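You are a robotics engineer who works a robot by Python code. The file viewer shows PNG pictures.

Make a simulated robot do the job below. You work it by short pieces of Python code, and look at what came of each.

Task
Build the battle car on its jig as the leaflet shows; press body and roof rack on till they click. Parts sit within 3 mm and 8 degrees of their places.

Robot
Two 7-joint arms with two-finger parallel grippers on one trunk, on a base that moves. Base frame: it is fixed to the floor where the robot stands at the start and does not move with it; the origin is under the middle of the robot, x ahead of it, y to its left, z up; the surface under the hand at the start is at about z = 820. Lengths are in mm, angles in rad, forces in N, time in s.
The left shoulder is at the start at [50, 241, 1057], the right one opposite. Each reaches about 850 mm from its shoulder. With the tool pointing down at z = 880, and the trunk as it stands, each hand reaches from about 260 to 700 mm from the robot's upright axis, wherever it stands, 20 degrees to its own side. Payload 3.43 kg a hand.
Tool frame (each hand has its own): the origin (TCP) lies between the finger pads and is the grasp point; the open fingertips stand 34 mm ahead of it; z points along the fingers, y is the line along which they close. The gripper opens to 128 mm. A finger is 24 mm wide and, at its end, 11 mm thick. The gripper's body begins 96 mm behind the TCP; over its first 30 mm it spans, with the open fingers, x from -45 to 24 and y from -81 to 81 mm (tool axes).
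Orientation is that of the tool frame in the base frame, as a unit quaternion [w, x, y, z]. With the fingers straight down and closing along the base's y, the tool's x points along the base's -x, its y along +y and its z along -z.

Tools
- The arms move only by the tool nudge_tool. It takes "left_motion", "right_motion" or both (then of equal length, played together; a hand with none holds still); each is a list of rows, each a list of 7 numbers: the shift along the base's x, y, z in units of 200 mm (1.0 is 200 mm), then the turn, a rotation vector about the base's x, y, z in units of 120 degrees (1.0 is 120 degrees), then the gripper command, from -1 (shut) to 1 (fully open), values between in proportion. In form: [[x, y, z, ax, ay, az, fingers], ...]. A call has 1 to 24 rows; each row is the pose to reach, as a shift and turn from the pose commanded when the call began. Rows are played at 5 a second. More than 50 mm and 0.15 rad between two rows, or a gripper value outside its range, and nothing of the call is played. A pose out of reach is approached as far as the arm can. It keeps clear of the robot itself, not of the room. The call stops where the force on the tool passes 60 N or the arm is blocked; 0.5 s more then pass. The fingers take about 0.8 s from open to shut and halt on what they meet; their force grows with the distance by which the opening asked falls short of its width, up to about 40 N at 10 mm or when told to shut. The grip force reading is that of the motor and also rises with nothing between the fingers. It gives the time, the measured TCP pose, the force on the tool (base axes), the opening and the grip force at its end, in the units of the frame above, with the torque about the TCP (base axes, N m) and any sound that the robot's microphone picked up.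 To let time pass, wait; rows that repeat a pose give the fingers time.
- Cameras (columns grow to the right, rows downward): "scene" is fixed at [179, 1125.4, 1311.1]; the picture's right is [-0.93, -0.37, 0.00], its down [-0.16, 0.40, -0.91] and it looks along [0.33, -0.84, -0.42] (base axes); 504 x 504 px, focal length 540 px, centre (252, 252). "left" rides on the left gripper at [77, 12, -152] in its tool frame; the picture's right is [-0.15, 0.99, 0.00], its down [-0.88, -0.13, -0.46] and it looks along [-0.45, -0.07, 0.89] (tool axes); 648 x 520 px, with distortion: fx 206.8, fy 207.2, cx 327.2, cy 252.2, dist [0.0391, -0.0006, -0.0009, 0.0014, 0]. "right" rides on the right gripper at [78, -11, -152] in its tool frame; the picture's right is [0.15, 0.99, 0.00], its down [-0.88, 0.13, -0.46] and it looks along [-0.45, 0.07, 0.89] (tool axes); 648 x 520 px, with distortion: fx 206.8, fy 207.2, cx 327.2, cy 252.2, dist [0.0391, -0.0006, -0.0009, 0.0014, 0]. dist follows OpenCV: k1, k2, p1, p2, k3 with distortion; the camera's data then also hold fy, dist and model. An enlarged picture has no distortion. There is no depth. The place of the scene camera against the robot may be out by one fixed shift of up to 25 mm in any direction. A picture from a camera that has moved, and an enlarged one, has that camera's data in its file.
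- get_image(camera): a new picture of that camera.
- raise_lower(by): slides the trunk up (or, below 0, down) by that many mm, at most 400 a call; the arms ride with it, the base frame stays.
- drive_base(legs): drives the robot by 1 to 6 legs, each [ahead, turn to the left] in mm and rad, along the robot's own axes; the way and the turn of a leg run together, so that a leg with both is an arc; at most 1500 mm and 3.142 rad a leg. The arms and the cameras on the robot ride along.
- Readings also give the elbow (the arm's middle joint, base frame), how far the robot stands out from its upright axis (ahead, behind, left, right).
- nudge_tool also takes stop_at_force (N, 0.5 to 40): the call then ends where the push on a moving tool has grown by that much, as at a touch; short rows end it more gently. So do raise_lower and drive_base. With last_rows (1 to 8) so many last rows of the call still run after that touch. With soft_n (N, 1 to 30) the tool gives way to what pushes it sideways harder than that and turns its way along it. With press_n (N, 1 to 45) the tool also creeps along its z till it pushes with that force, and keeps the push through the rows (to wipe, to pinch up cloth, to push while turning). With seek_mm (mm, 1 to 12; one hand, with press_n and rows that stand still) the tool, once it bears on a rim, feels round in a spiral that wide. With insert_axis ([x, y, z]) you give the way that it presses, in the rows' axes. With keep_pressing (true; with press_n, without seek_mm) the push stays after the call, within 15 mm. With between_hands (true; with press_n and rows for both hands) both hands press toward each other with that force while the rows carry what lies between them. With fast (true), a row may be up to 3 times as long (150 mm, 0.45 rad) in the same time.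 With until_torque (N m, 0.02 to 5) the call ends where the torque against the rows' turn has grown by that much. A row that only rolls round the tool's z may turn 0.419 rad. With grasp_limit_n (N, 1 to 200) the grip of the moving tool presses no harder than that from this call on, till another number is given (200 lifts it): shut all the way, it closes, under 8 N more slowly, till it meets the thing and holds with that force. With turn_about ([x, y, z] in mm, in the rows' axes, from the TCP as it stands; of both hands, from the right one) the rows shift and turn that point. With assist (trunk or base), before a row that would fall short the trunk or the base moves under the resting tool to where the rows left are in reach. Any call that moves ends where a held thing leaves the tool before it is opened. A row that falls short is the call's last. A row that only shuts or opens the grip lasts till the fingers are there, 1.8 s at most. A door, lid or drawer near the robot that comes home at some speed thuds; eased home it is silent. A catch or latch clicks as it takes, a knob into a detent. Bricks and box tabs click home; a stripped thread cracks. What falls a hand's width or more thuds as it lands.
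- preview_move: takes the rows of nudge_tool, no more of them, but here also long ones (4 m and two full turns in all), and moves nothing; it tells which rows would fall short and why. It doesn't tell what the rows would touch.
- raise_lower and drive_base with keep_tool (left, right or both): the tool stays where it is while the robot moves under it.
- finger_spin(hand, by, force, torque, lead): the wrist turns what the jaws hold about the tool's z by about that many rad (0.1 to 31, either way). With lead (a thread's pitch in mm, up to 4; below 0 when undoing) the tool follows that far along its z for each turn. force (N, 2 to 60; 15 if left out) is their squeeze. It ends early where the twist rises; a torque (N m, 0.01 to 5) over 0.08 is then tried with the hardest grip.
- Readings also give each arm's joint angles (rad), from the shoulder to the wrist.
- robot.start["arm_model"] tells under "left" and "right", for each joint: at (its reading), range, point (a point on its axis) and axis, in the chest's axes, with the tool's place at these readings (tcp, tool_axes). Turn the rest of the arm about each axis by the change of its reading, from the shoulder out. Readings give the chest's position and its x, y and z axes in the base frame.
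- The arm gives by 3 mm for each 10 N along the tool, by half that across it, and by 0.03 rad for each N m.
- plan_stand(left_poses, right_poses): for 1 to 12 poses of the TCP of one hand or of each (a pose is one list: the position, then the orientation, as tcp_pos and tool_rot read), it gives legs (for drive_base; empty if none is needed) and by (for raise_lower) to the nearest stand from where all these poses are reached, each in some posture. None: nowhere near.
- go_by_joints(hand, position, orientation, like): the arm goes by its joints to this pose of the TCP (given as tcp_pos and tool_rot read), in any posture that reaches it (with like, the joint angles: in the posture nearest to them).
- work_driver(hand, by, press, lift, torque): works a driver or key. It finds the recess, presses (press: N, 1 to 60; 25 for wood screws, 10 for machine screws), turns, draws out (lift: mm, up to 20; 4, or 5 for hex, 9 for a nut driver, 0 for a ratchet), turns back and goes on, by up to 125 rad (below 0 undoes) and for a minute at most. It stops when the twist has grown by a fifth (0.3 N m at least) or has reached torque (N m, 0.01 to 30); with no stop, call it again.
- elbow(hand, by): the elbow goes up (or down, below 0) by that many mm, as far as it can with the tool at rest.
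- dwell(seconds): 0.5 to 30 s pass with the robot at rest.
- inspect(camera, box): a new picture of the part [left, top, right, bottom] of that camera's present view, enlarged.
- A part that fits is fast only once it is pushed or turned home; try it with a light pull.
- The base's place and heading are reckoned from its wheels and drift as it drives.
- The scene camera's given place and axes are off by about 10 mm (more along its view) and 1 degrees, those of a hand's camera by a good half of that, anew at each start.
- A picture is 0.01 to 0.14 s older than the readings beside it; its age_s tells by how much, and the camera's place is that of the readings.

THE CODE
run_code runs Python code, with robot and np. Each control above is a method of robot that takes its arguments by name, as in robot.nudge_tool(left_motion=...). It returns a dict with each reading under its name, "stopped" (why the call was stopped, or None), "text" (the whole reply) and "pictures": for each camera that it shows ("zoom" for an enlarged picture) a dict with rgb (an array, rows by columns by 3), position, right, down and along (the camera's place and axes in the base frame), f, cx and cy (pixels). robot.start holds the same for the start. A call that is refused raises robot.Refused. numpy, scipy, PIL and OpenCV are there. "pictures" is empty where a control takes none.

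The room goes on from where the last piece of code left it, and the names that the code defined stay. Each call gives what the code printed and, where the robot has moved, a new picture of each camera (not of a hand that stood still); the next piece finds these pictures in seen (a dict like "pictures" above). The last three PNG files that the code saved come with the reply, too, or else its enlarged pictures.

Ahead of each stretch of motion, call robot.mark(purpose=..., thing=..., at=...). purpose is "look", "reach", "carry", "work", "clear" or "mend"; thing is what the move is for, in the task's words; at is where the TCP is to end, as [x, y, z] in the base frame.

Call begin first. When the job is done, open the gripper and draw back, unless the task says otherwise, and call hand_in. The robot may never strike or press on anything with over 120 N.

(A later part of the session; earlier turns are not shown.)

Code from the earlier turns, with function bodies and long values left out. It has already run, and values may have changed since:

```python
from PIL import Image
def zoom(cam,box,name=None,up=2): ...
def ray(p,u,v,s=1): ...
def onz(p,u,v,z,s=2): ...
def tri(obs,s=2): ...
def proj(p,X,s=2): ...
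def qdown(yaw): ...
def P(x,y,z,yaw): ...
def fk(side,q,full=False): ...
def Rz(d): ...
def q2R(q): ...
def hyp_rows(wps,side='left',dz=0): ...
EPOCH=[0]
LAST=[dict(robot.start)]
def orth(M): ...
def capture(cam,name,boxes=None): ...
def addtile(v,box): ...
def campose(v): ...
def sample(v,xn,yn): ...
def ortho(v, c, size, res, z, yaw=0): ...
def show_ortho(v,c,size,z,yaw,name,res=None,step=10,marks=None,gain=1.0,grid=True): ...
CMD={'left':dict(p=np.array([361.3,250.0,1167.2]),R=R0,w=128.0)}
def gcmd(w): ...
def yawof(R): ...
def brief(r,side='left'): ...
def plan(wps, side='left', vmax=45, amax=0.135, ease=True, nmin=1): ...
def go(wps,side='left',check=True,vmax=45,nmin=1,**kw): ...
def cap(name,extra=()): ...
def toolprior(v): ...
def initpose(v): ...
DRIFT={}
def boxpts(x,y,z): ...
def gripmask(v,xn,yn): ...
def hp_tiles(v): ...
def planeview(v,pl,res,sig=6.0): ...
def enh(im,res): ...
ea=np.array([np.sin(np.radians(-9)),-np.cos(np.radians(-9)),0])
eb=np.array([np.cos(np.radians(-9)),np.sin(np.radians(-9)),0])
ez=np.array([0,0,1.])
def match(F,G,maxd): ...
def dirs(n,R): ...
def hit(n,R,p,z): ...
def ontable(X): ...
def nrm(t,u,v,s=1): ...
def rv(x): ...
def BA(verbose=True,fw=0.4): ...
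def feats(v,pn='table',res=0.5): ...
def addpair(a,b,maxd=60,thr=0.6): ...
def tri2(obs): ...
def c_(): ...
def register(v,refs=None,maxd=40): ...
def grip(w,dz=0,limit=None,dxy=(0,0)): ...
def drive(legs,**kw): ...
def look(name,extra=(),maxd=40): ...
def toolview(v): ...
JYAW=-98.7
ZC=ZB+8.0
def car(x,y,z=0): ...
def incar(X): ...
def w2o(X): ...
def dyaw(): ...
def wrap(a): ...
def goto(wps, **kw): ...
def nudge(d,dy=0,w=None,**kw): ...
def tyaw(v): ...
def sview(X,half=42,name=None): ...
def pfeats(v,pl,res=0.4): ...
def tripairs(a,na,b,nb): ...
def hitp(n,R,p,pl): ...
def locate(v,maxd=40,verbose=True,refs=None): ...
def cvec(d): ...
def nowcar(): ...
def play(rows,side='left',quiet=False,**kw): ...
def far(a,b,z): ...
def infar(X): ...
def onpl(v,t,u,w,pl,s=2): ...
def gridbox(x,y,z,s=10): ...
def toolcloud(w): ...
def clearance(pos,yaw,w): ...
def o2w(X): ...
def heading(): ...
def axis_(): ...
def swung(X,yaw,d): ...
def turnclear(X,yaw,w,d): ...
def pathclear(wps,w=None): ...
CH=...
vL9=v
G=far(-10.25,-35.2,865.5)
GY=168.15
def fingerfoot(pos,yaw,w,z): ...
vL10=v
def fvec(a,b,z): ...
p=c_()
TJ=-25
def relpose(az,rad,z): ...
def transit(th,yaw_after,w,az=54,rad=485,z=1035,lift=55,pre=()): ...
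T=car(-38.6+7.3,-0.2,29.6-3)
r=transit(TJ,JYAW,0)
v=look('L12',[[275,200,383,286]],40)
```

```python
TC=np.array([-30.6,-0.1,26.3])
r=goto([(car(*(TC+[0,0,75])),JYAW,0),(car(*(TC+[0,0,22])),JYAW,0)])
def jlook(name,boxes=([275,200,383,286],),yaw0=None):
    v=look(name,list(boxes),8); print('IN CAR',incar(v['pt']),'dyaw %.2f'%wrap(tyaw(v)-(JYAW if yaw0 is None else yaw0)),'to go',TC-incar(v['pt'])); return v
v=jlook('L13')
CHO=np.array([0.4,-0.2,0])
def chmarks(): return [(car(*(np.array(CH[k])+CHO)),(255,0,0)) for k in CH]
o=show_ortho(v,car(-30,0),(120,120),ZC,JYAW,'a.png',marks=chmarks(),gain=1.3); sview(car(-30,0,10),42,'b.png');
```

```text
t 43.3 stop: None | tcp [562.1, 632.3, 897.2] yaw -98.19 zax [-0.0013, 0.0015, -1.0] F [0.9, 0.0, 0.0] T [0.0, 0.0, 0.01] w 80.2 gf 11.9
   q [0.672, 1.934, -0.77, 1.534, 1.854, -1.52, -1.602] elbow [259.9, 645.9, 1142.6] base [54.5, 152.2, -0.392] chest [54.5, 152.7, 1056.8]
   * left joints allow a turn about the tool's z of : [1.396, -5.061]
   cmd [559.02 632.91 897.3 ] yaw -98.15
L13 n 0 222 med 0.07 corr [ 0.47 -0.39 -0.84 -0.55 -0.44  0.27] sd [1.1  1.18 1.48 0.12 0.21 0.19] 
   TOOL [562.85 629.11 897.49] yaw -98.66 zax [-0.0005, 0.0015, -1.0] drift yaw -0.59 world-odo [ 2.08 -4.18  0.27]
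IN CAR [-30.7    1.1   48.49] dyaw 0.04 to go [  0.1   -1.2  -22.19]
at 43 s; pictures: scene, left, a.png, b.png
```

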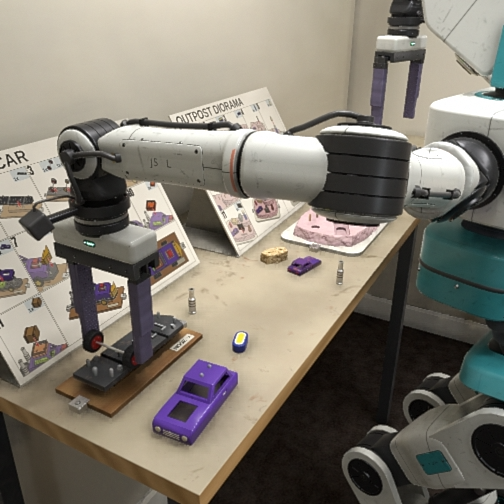

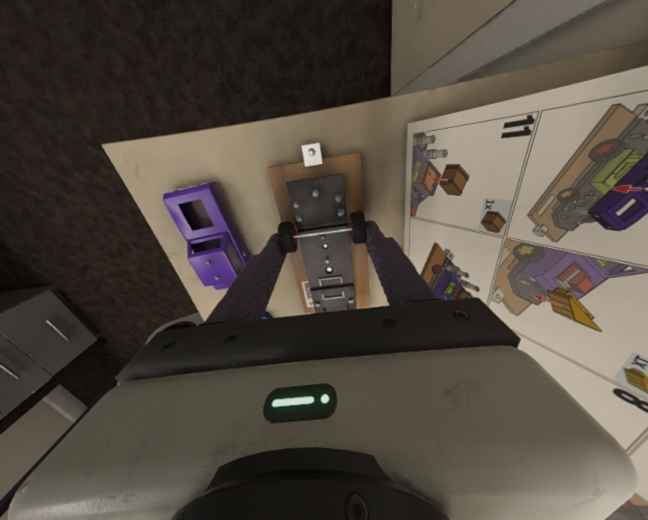

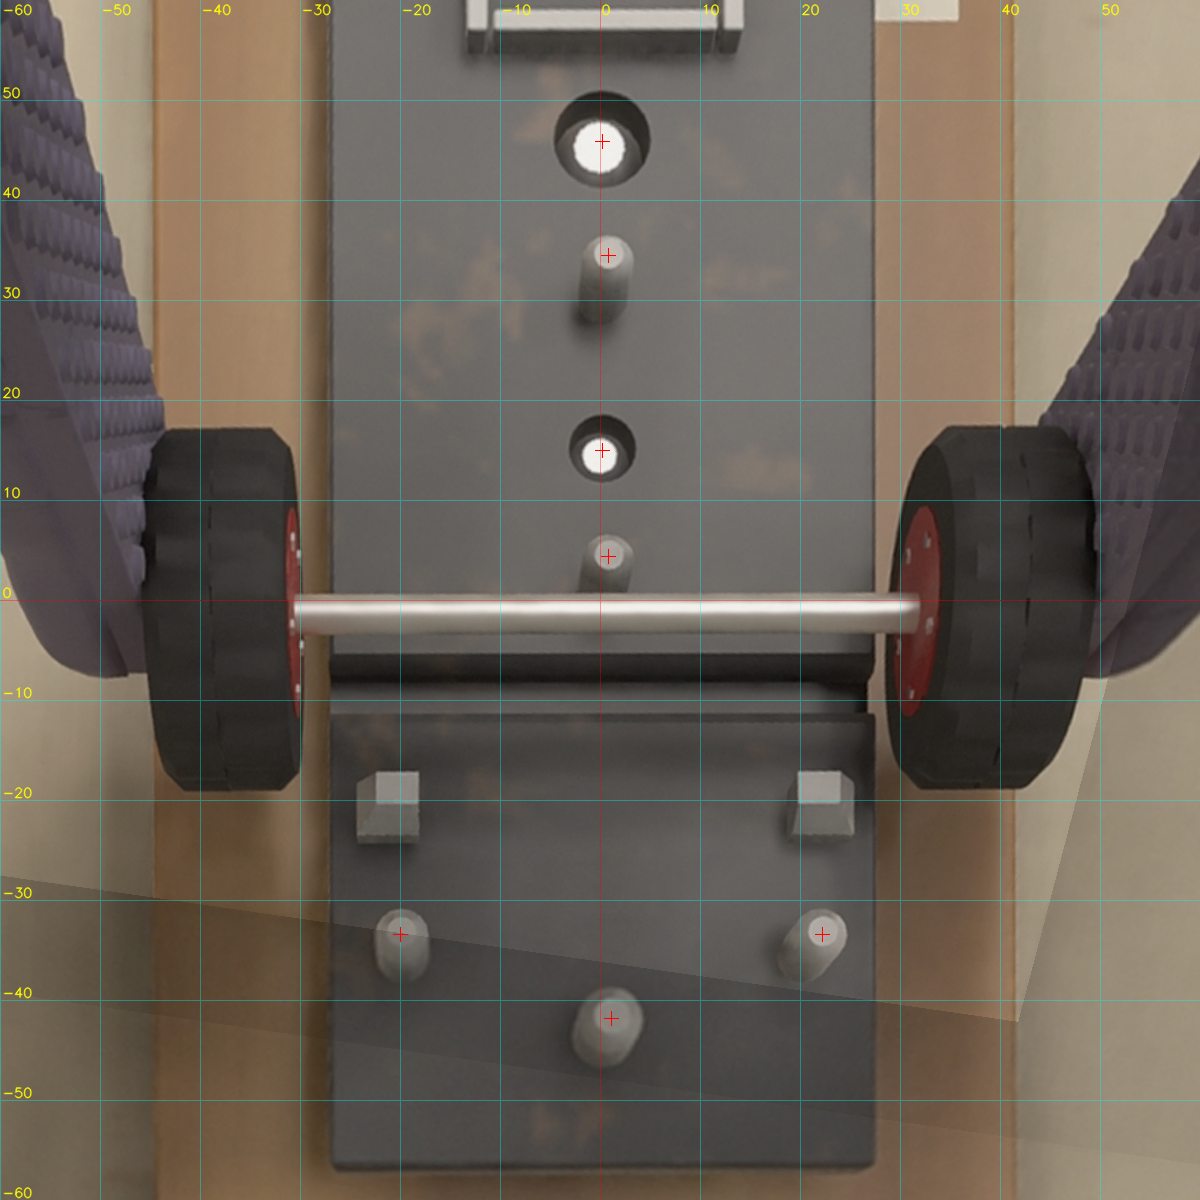

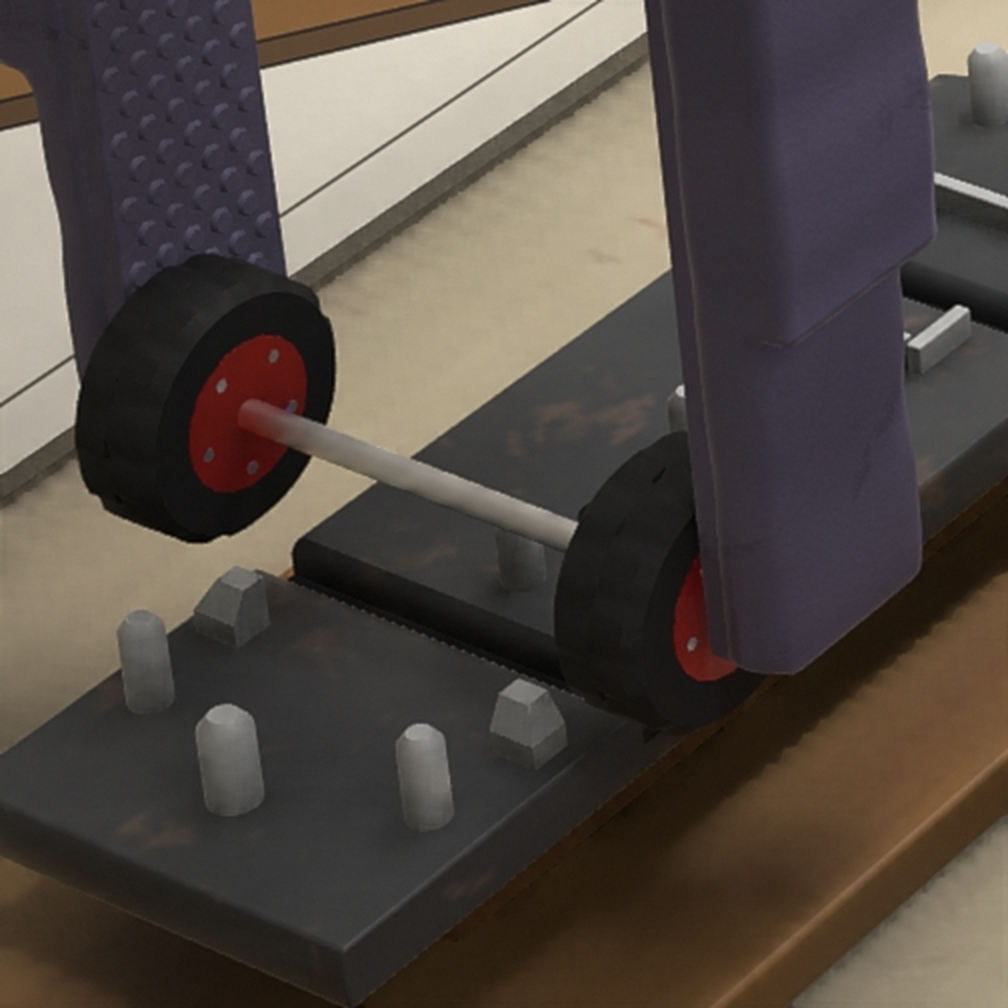

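```python
def lower(v,extra=0.8,first=3,force=5,vmax=4,dy=0,upto=None):
    d=TC-incar(v['pt']); p=c_(); dz=d[2]-extra if upto is None else d[2]+upto
    r=go([(p+cvec([d[0],d[1],max(-first,dz*0.6)]),dy,CMD['left']['w']),(p+cvec([d[0],d[1],dz]),dy,CMD['left']['w'])],vmax=vmax,stop_at_force=force,check=False); return r
r=lower(v)
v=jlook('L14')
o=show_ortho(v,car(-30,0),(120,120),ZC-3.3,JYAW,'a.png',marks=chmarks(),gain=1.3); sview(car(-30,0,0),42,'b.png');
```

```text
t 45.6 stop: stopped in row 7 (left hand): the force on the tool changed by as much as was asked; the commanded pose now lies on the row's line, as far along as the tool got | tcp [560.1, 633.1, 876.7] yaw -98.19 zax [0.0017, 0.0041, -1.0] F [0.0, 1.4, 1.4] T [-0.02, -0.07, 0.06] w 80.2 gf 12.0
   q [0.677, 1.936, -0.834, 1.559, 1.852, -1.456, -1.597] elbow [259.7, 647.4, 1142.0] base [54.5, 152.2, -0.392] chest [54.5, 152.8, 1056.8]
   * left joints allow a turn about the tool's z of : [1.396, -5.061]
   * stopped in row 7 (left hand) : the force on the tool changed by as much as was asked; the commanded pose now lies on the row's line, as far along as the tool got
   cmd [557.82 632.98 876.7 ] yaw -98.15
L14 n 0 180 med 0.07 corr [ 0.24 -0.33  0.22 -0.37  0.15  0.28] sd [1.15 1.19 1.56 0.11 0.21 0.2 ] 
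   TOOL [560.95 629.28 877.18] yaw -98.63 zax [0.001, 0.004, -1.0] drift yaw -0.58 world-odo [ 1.71 -4.01  0.28]
IN CAR [-30.59  -0.81  28.18] dyaw 0.07 to go [-0.01  0.71 -1.88]
at 51 s; pictures: scene, left, a.png, b.png
```

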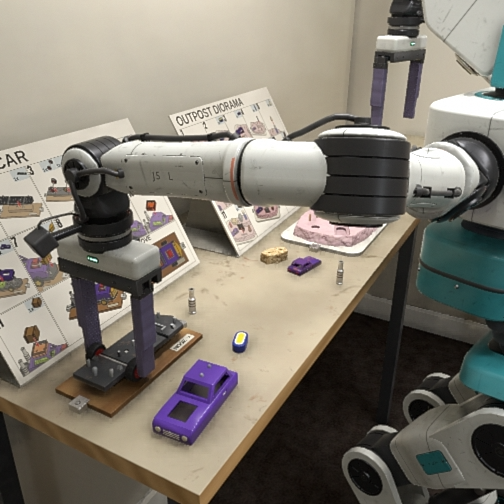

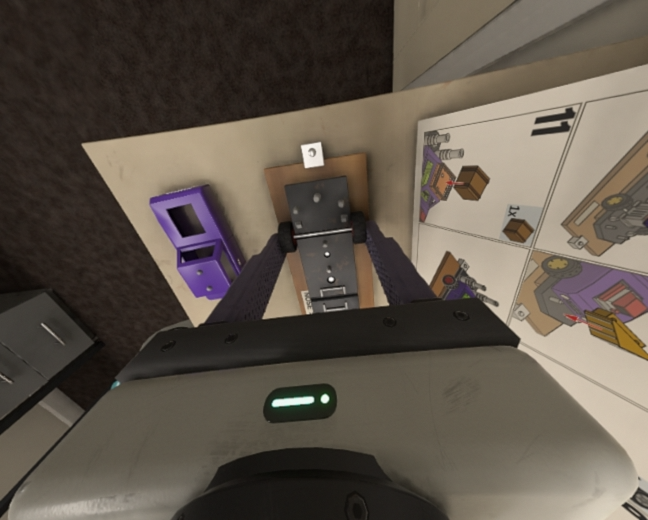

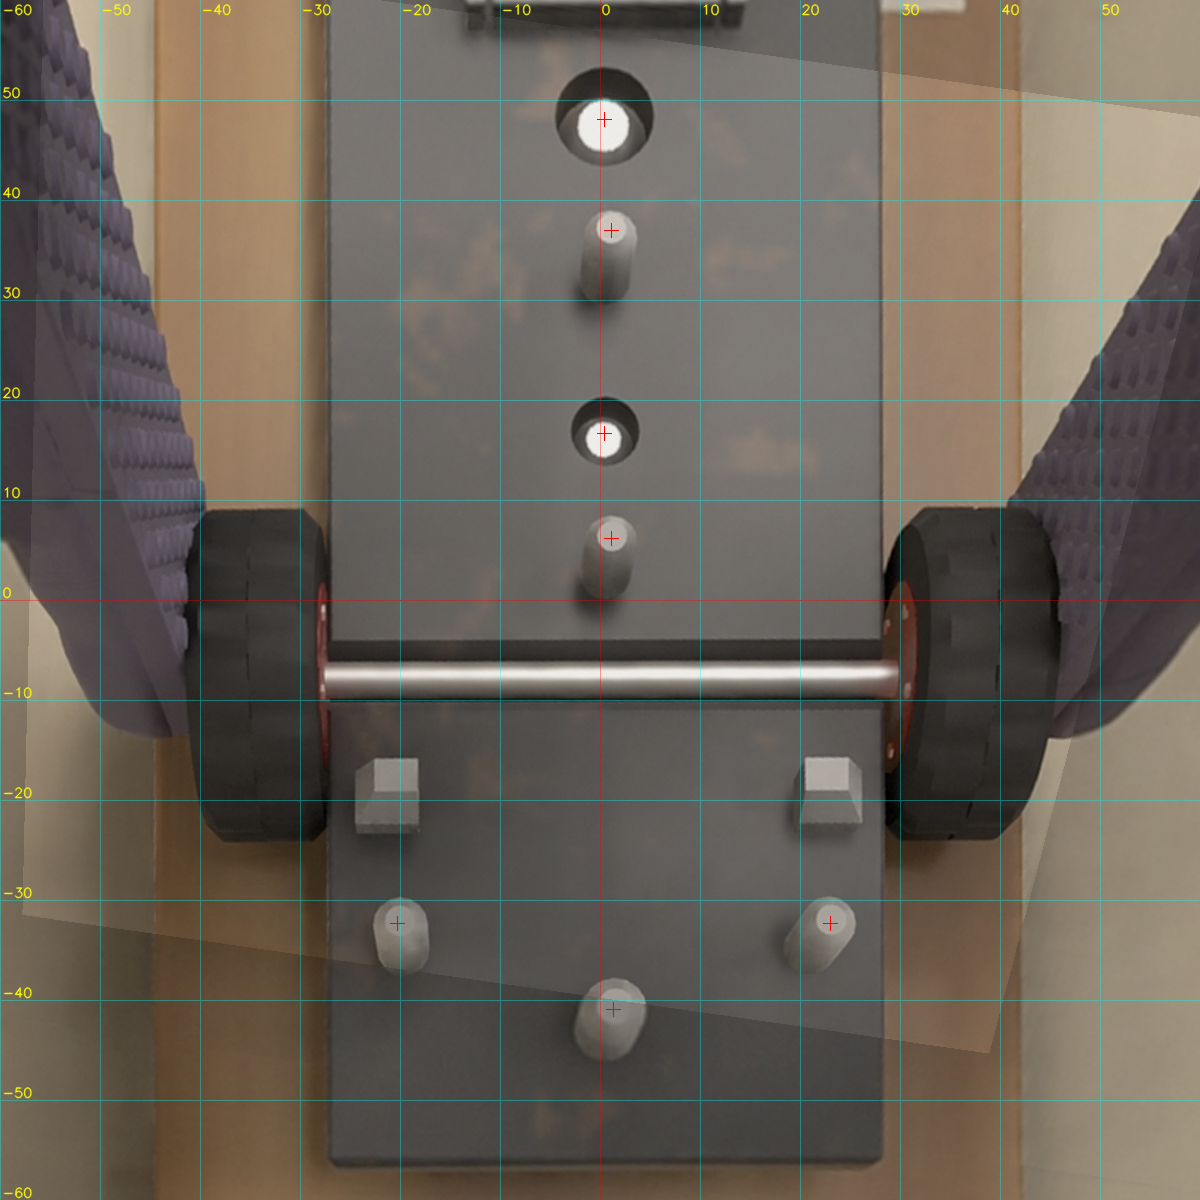

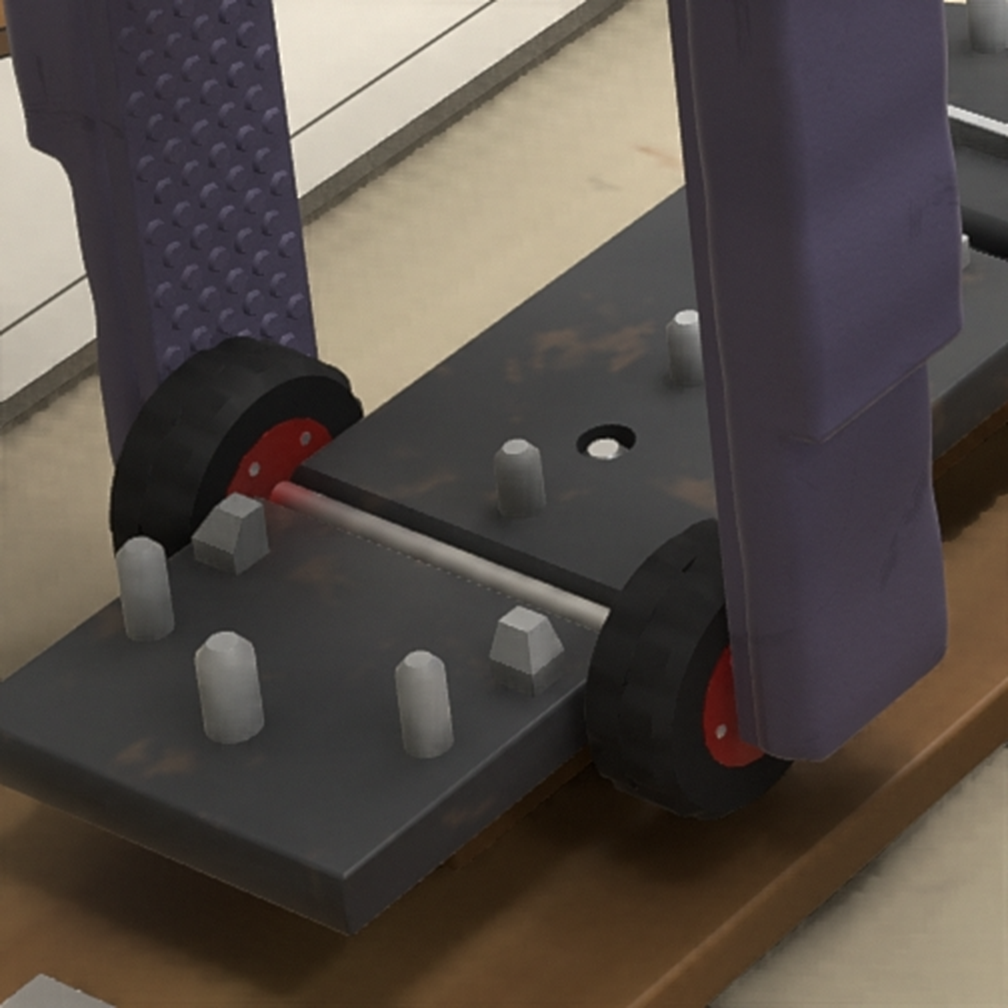

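```python
r=go([(c_()+cvec([0.1,0.7,-2.0]),0,0)],vmax=2,stop_at_force=5,check=False); print(nowcar())
v=jlook('L15')
sview(car(-30,0,0),42,'b.png');
```

```text
t 52.5 stop: None | tcp [560.4, 633.1, 876.2] yaw -98.19 zax [0.0017, 0.0041, -1.0] F [-0.8, 4.1, 3.9] T [0.27, -0.03, -0.12] w 80.2 gf 12.0
   q [0.677, 1.934, -0.836, 1.559, 1.85, -1.454, -1.597] elbow [259.7, 647.4, 1142.0] base [54.5, 152.2, -0.392] chest [54.3, 152.7, 1056.8]
   * left joints allow a turn about the tool's z of : [1.396, -5.061]
   cmd [558.5  632.78 874.7 ] yaw -98.15
[-30.56   0.37  27.2 ]
L15 n 0 175 med 0.09 corr [ 0.51 -0.41 -0.93  0.14  0.17  0.09] sd [1.15 1.2  1.59 0.11 0.21 0.2 ] 
   TOOL [561.36 629.4  876.56] yaw -98.71 zax [0.0015, 0.0049, -1.0] drift yaw -0.64 world-odo [ 1.85 -3.84  0.09]
IN CAR [-30.76  -0.42  27.56] dyaw -0.01 to go [ 0.16  0.32 -1.26]
at 56 s; pictures: scene, b.png
```

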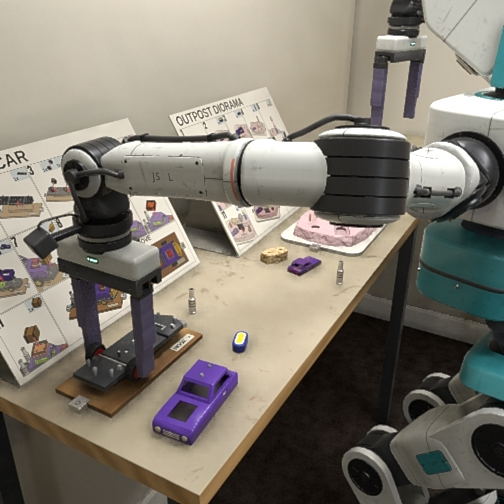

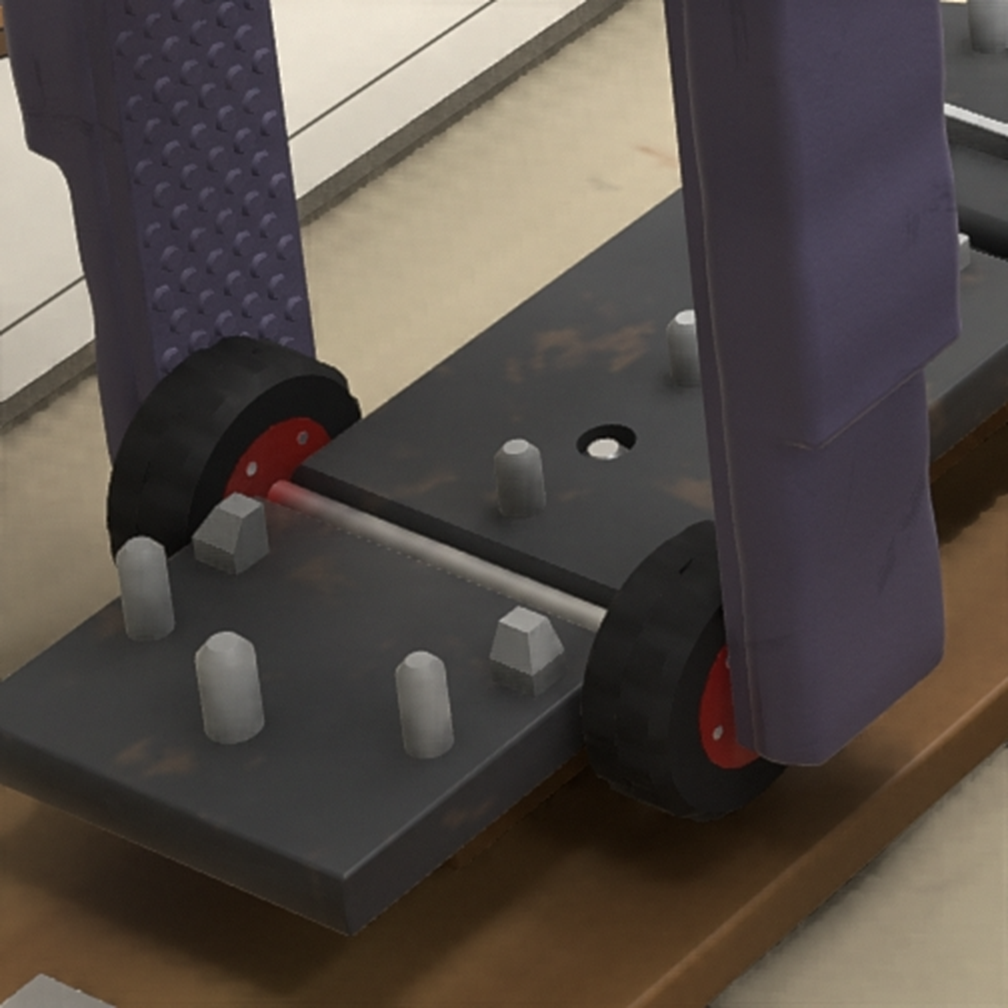

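```python
robot.mark(purpose='clear',thing='red rear axle',at=[float(a) for a in car(-30,0,95)])
r=grip(96); HELD=[]
r=goto([(car(-30,0,95),None,92)])
v=jlook('L16',([275,200,383,286],[262,150,370,236]))
o=show_ortho(v,car(-30,0),(120,120),ZC-3,JYAW,'a.png',marks=chmarks(),gain=1.3); s=sview(car(-30,0,0),42,'b.png'); o2_=show_ortho(s,car(-30,0),(120,120),ZC-3,JYAW,'c.png',marks=chmarks(),gain=1.3)
```

```text
t 57.8 stop: None | tcp [558.7, 633.7, 875.1] yaw -98.28 zax [0.0, 0.0, -1.0] F [0.0, 0.1, 1.1] T [-0.01, 0.03, -0.03] w 96.4 gf 0.1
   q [0.681, 1.934, -0.84, 1.557, 1.855, -1.452, -1.602] elbow [259.7, 647.4, 1142.0] base [54.5, 152.2, -0.392] chest [54.5, 152.7, 1056.8]
   * left_mean force : [0.09, 0.36, -0.09]
   * right_mean force : [0.27, 0.26, -0.31]
   * left joints allow a turn about the tool's z of : [1.396, -5.061]
   cmd [558.5  632.78 874.7 ] yaw -98.15
t 58.9 stop: None | tcp [561.7, 631.3, 944.7] yaw -98.11 zax [-0.0017, -0.0041, -1.0] F [0.5, -0.3, -0.9] T [0.02, 0.01, 0.02] w 93.3 gf 0.0
   q [0.656, 1.927, -0.607, 1.485, 1.848, -1.674, -1.602] elbow [265.9, 647.5, 1145.9] base [54.5, 152.2, -0.392] chest [54.5, 152.7, 1056.8]
   * left joints allow a turn about the tool's z of : [1.396, -5.061]
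   cmd [559.82 632.43 944.  ] yaw -98.15
L16 n 0 262 med 0.08 corr [ 0.25 -0.06  0.5  -0.22 -0.38  0.02] sd [1.12 1.17 1.43 0.14 0.25 0.19] 
   TOOL [562.49 627.04 944.84] yaw -98.71 zax [-0.0017, -0.0035, -1.0] drift yaw -0.61 world-odo [ 1.61 -4.24  0.02]
IN CAR [-28.6    1.06  95.84] dyaw -0.01 to go [ -2.    -1.16 -69.54]
at 59 s; pictures: scene, left, a.png, b.png, c.png
```

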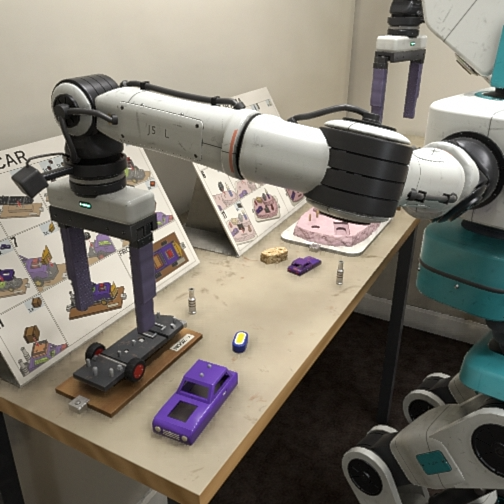

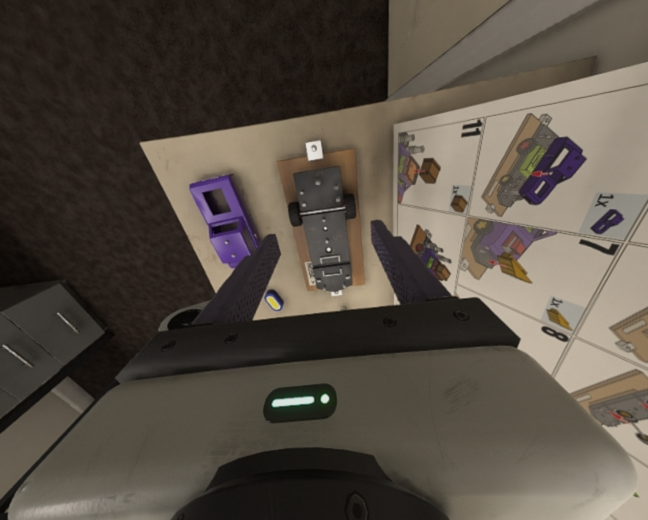

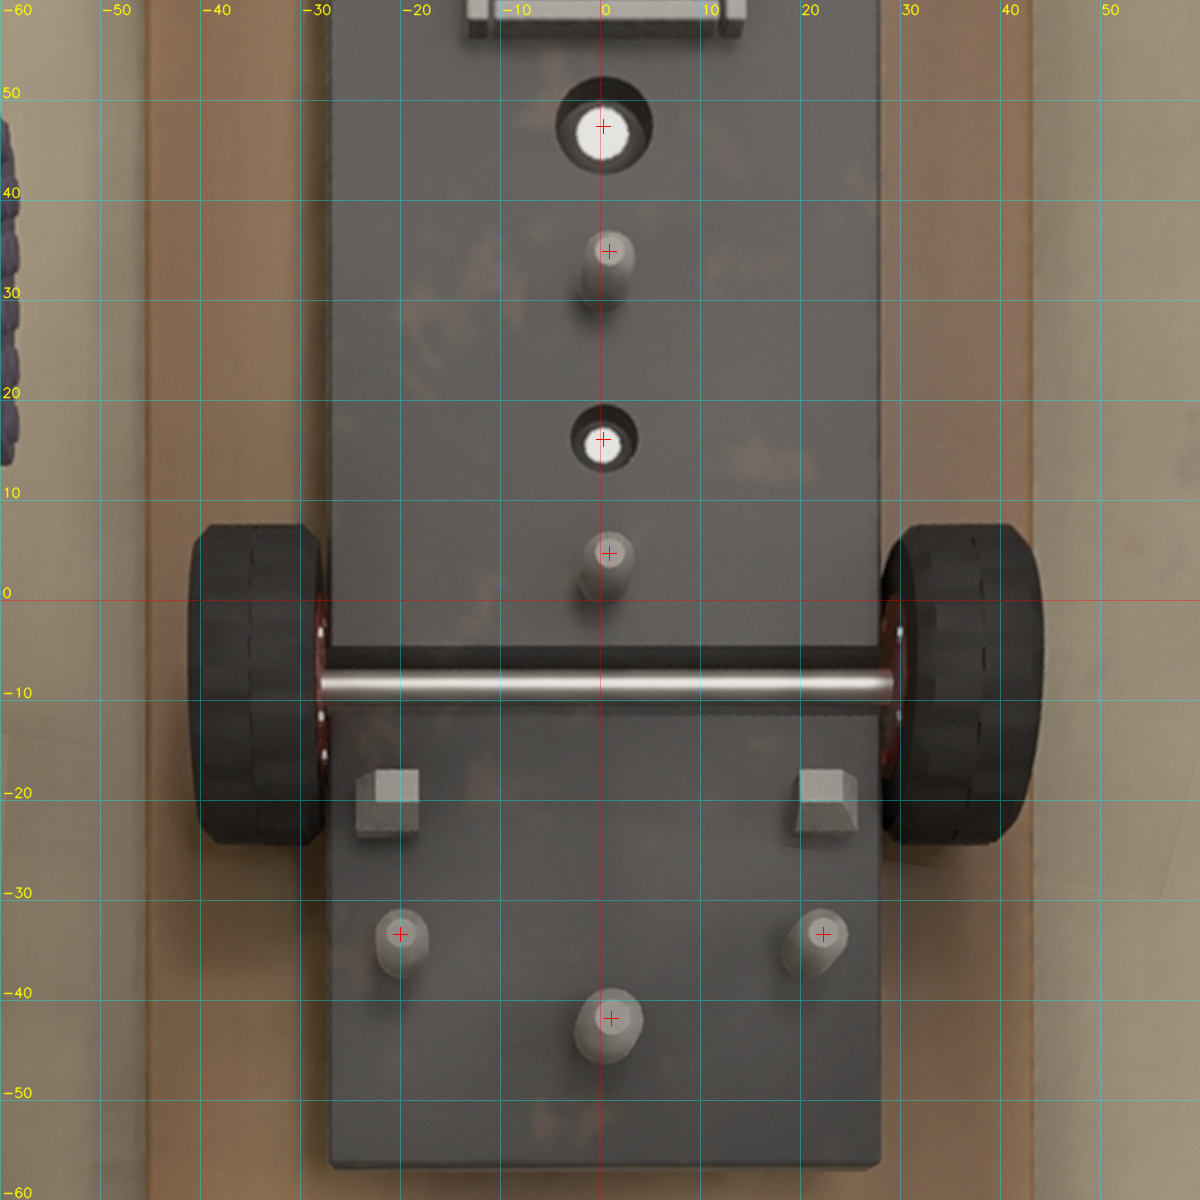

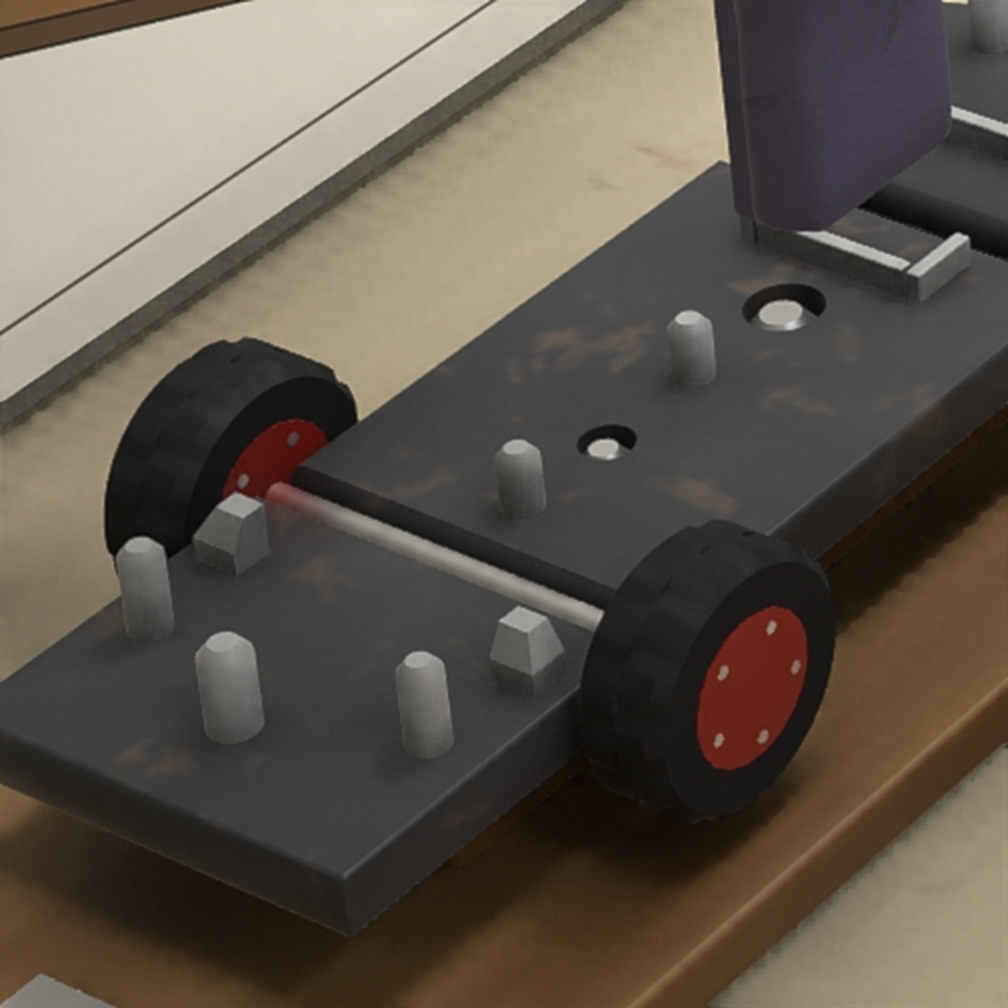

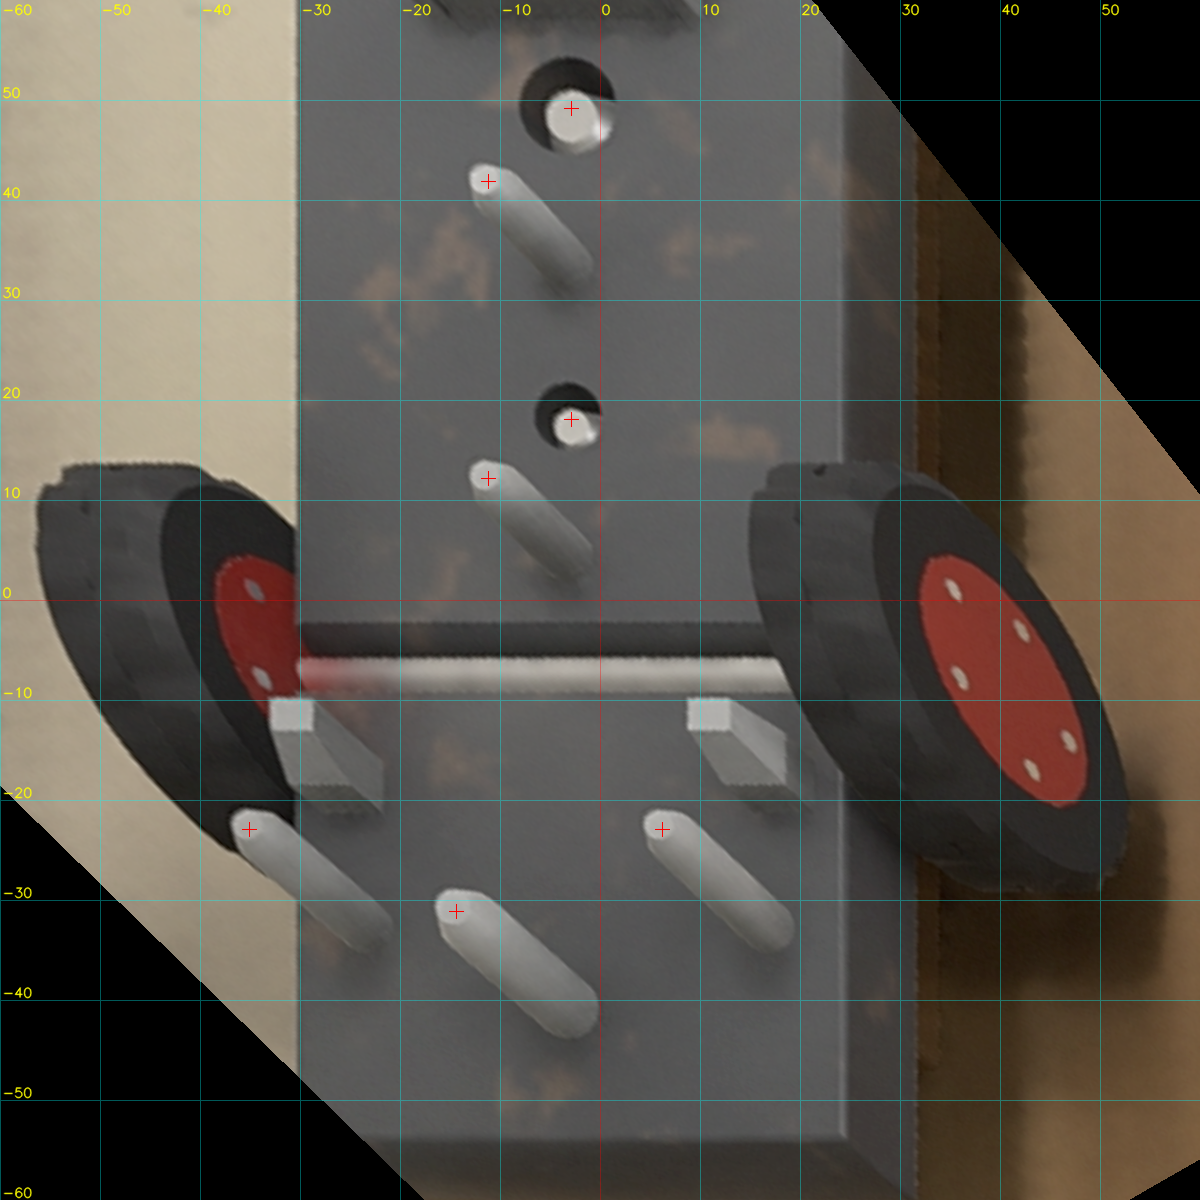

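```python
oa=show_ortho(vL9,far(46,76,0),(100,130),832.3,-9,None); ob=show_ortho(vL10,far(46,76,0),(100,130),832.3,-9,None)
Image.fromarray(np.hstack([oa['im'],ob['im']])).save('a.png')
G=far(45.7,76,861); GY=-102.4
robot.mark(purpose='reach',thing='yellow front axle',at=[float(a) for a in G])
r=transit(-82,GY,88,az=38,rad=510,z=1040,lift=0)
v=look('L17',[],40); print(infar(v['pt']),tyaw(v),axis_(),heading())
```

```text
clear 72.37616734043895 18.28896114600833
t 61.3 stop: None | tcp [544.7, 288.4, 1039.2] yaw -43.18 zax [0.0004, -0.0045, -1.0] F [-0.2, -0.3, 0.9] T [0.0, 0.02, 0.01] w 87.5 gf 0.1
   q [-0.298, 2.36, 0.553, 1.766, 2.328, -1.538, 0.169] elbow [350.3, 517.8, 1270.5] base [54.5, 152.2, -0.392] chest [54.5, 152.7, 1056.6]
   * left joints allow a turn about the tool's z of : [3.316, -2.967]
   cmd [ 546.19  288.13 1040.  ] yaw -43.00
t 64.4 stop: None | tcp [426.5, -194.5, 1039.1] yaw -101.77 zax [-0.0031, -0.0025, -1.0] F [0.3, -0.7, -1.0] T [0.01, 0.0, 0.01] w 87.5 gf 0.1
   q [-0.297, 2.358, 0.552, 1.765, 2.328, -1.539, 0.166] elbow [519.0, 90.7, 1270.8] base [57.5, 152.2, -1.416] chest [54.7, 152.7, 1056.6]
   cmd by odometry [ 426.55 -196.34 1040.  ] -101.58725305321012 heading -81.1819632227966
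L17 n 68 0 med 0.23 corr [  1.51  -0.47 -10.41  -3.99  -0.45  -0.69] sd [1.03 1.21 0.62 0.29 0.25 0.26] 
   TOOL [ 415.16 -198.01 1039.17] yaw -102.91 zax [-0.003, -0.0016, -1.0] drift yaw -1.20 world-odo [-11.11  -3.22  -0.69]
[ -68.53    4.49 1039.17] -102.90681431898842 [ 50.96 157.2    0.  ] -82.38459513413501
at 64 s; pictures: scene, right, left, a.png
```

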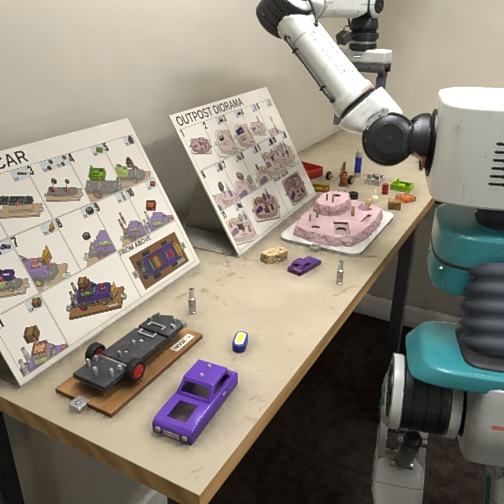

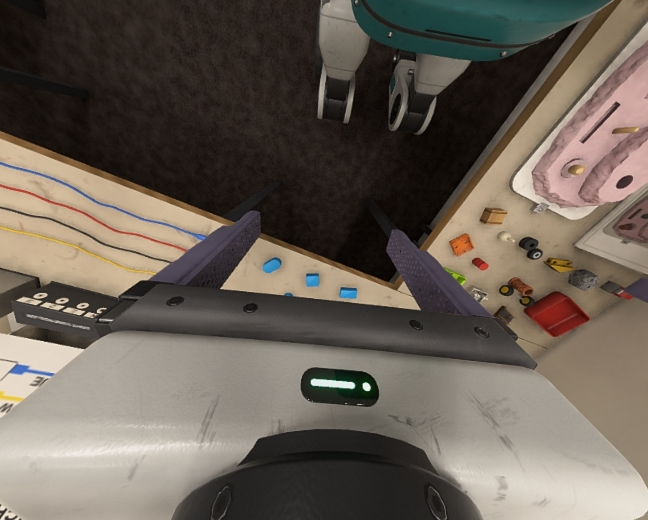

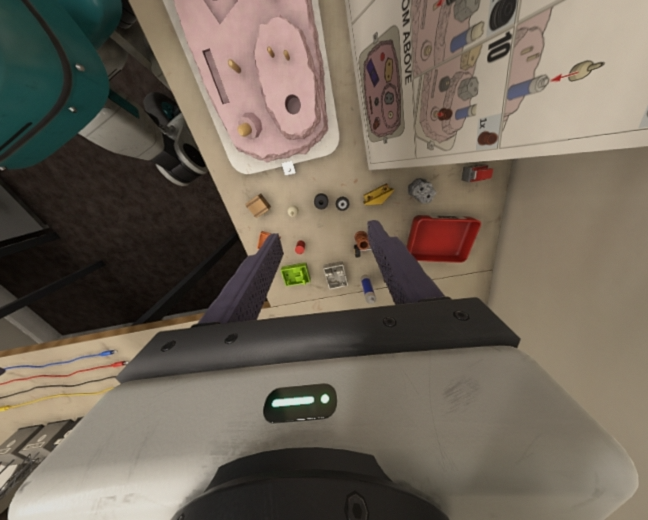

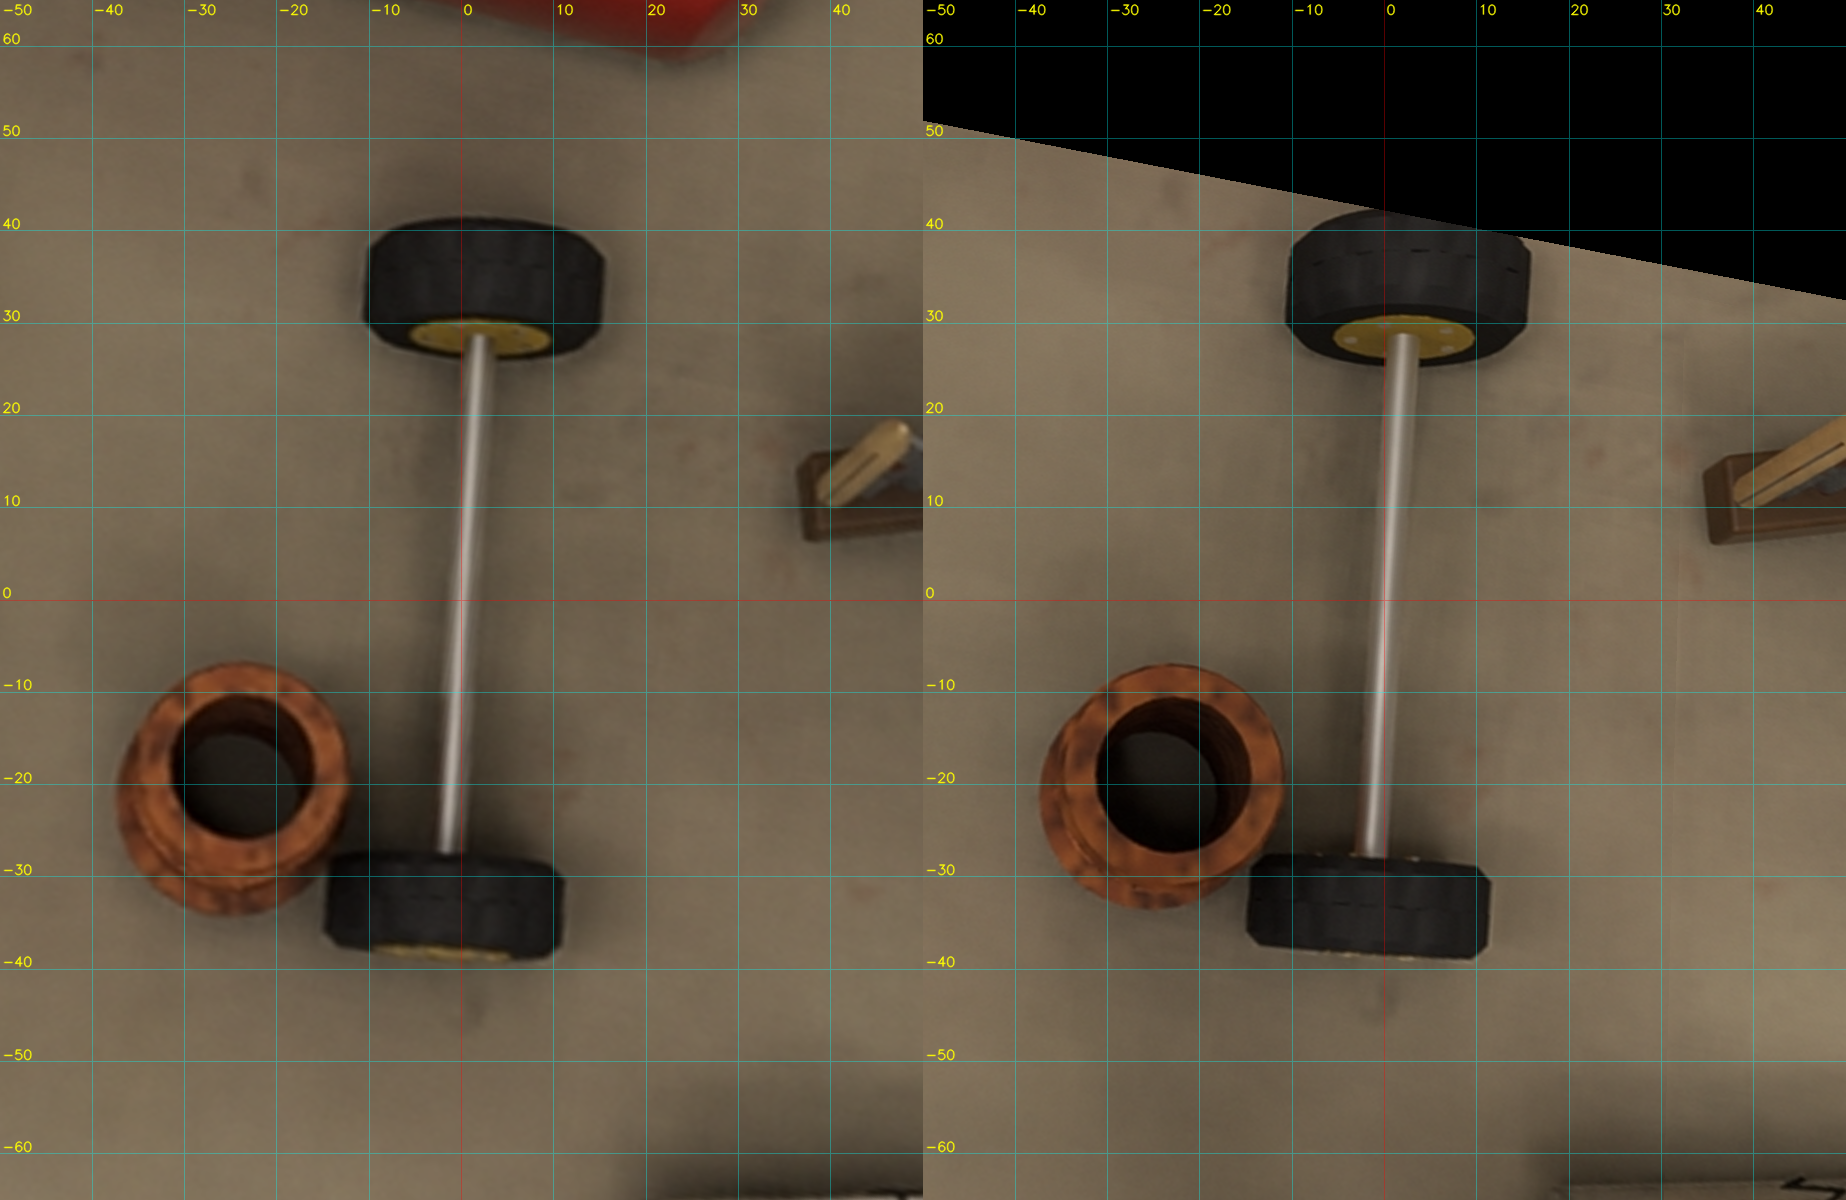

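```python
vL17=v; t=addtile(vL17,[420,130,528,216]); Image.fromarray(t['rgb']).resize((1296,1040),Image.LANCZOS).save('b.png')
vR3=capture('right','R3',boxes=[[432,y,648,y+173] for y in (60,210)]+[[540,240,648,326]]); locate(vR3)
Image.fromarray(vR3['tiles'][-1]['rgb']).resize((1296,1040),Image.LANCZOS).save('c.png')
G=far(48,76.2,860.5); GY=-102.5
wps=[(G+[0,0,80],GY,90),(G+[0,0,22],GY,90)]; print(pathclear(wps))
r=goto(wps)
v=look('L18',[[275,200,383,286]],8); print(infar(v['pt']),tyaw(v))
o=show_ortho(v,far(46,76,0),(130,150),832.3,-9,'a.png',marks=fingerfoot(v['pt'],tyaw(v),v['w'],832.3),gain=1.3)
```

```text
R3 n 42 0 med 0.21 corr [-0.11 -0.39  1.07  0.48 -0.74  0.02] sd [1.26 0.74 1.01 0.45 0.55 0.41] 
   TOOL [ -36.03 -206.54 1075.11] yaw -82.32 zax [0.0021, 0.0008, -1.0] drift yaw -1.14 world-odo [-10.9    5.51   0.02]
65.79712779881285
t 66.2 stop: None | tcp [481.9, -322.6, 879.7] yaw -101.36 zax [-0.0031, -0.0025, -1.0] F [0.4, 0.8, -1.0] T [0.01, -0.02, 0.0] w 90.4 gf 0.1
   q [-0.925, 2.433, 0.661, 1.365, 2.157, -1.276, -0.009] elbow [519.2, -31.5, 1190.8] base [57.4, 152.2, -1.416] chest [54.5, 152.7, 1056.4]
   * left joints allow a turn about the tool's z of : [2.967, -3.142]
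   cmd [ 481.51 -319.97  882.5 ] yaw -101.30
L18 n 41 0 med 0.29 corr [0.06 0.06 0.08 1.22 0.98 0.03] sd [1.26 1.28 2.09 0.33 0.19 0.39] 
   TOOL [ 468.43 -324.81  880.27] yaw -102.49 zax [-0.0034, -0.0025, -1.0] drift yaw -1.20 world-odo [-12.56  -3.36   0.03]
[ 48.37  76.94 880.27] -102.49439882651319
at 66 s; pictures: scene, left, b.png, c.png, a.png
```

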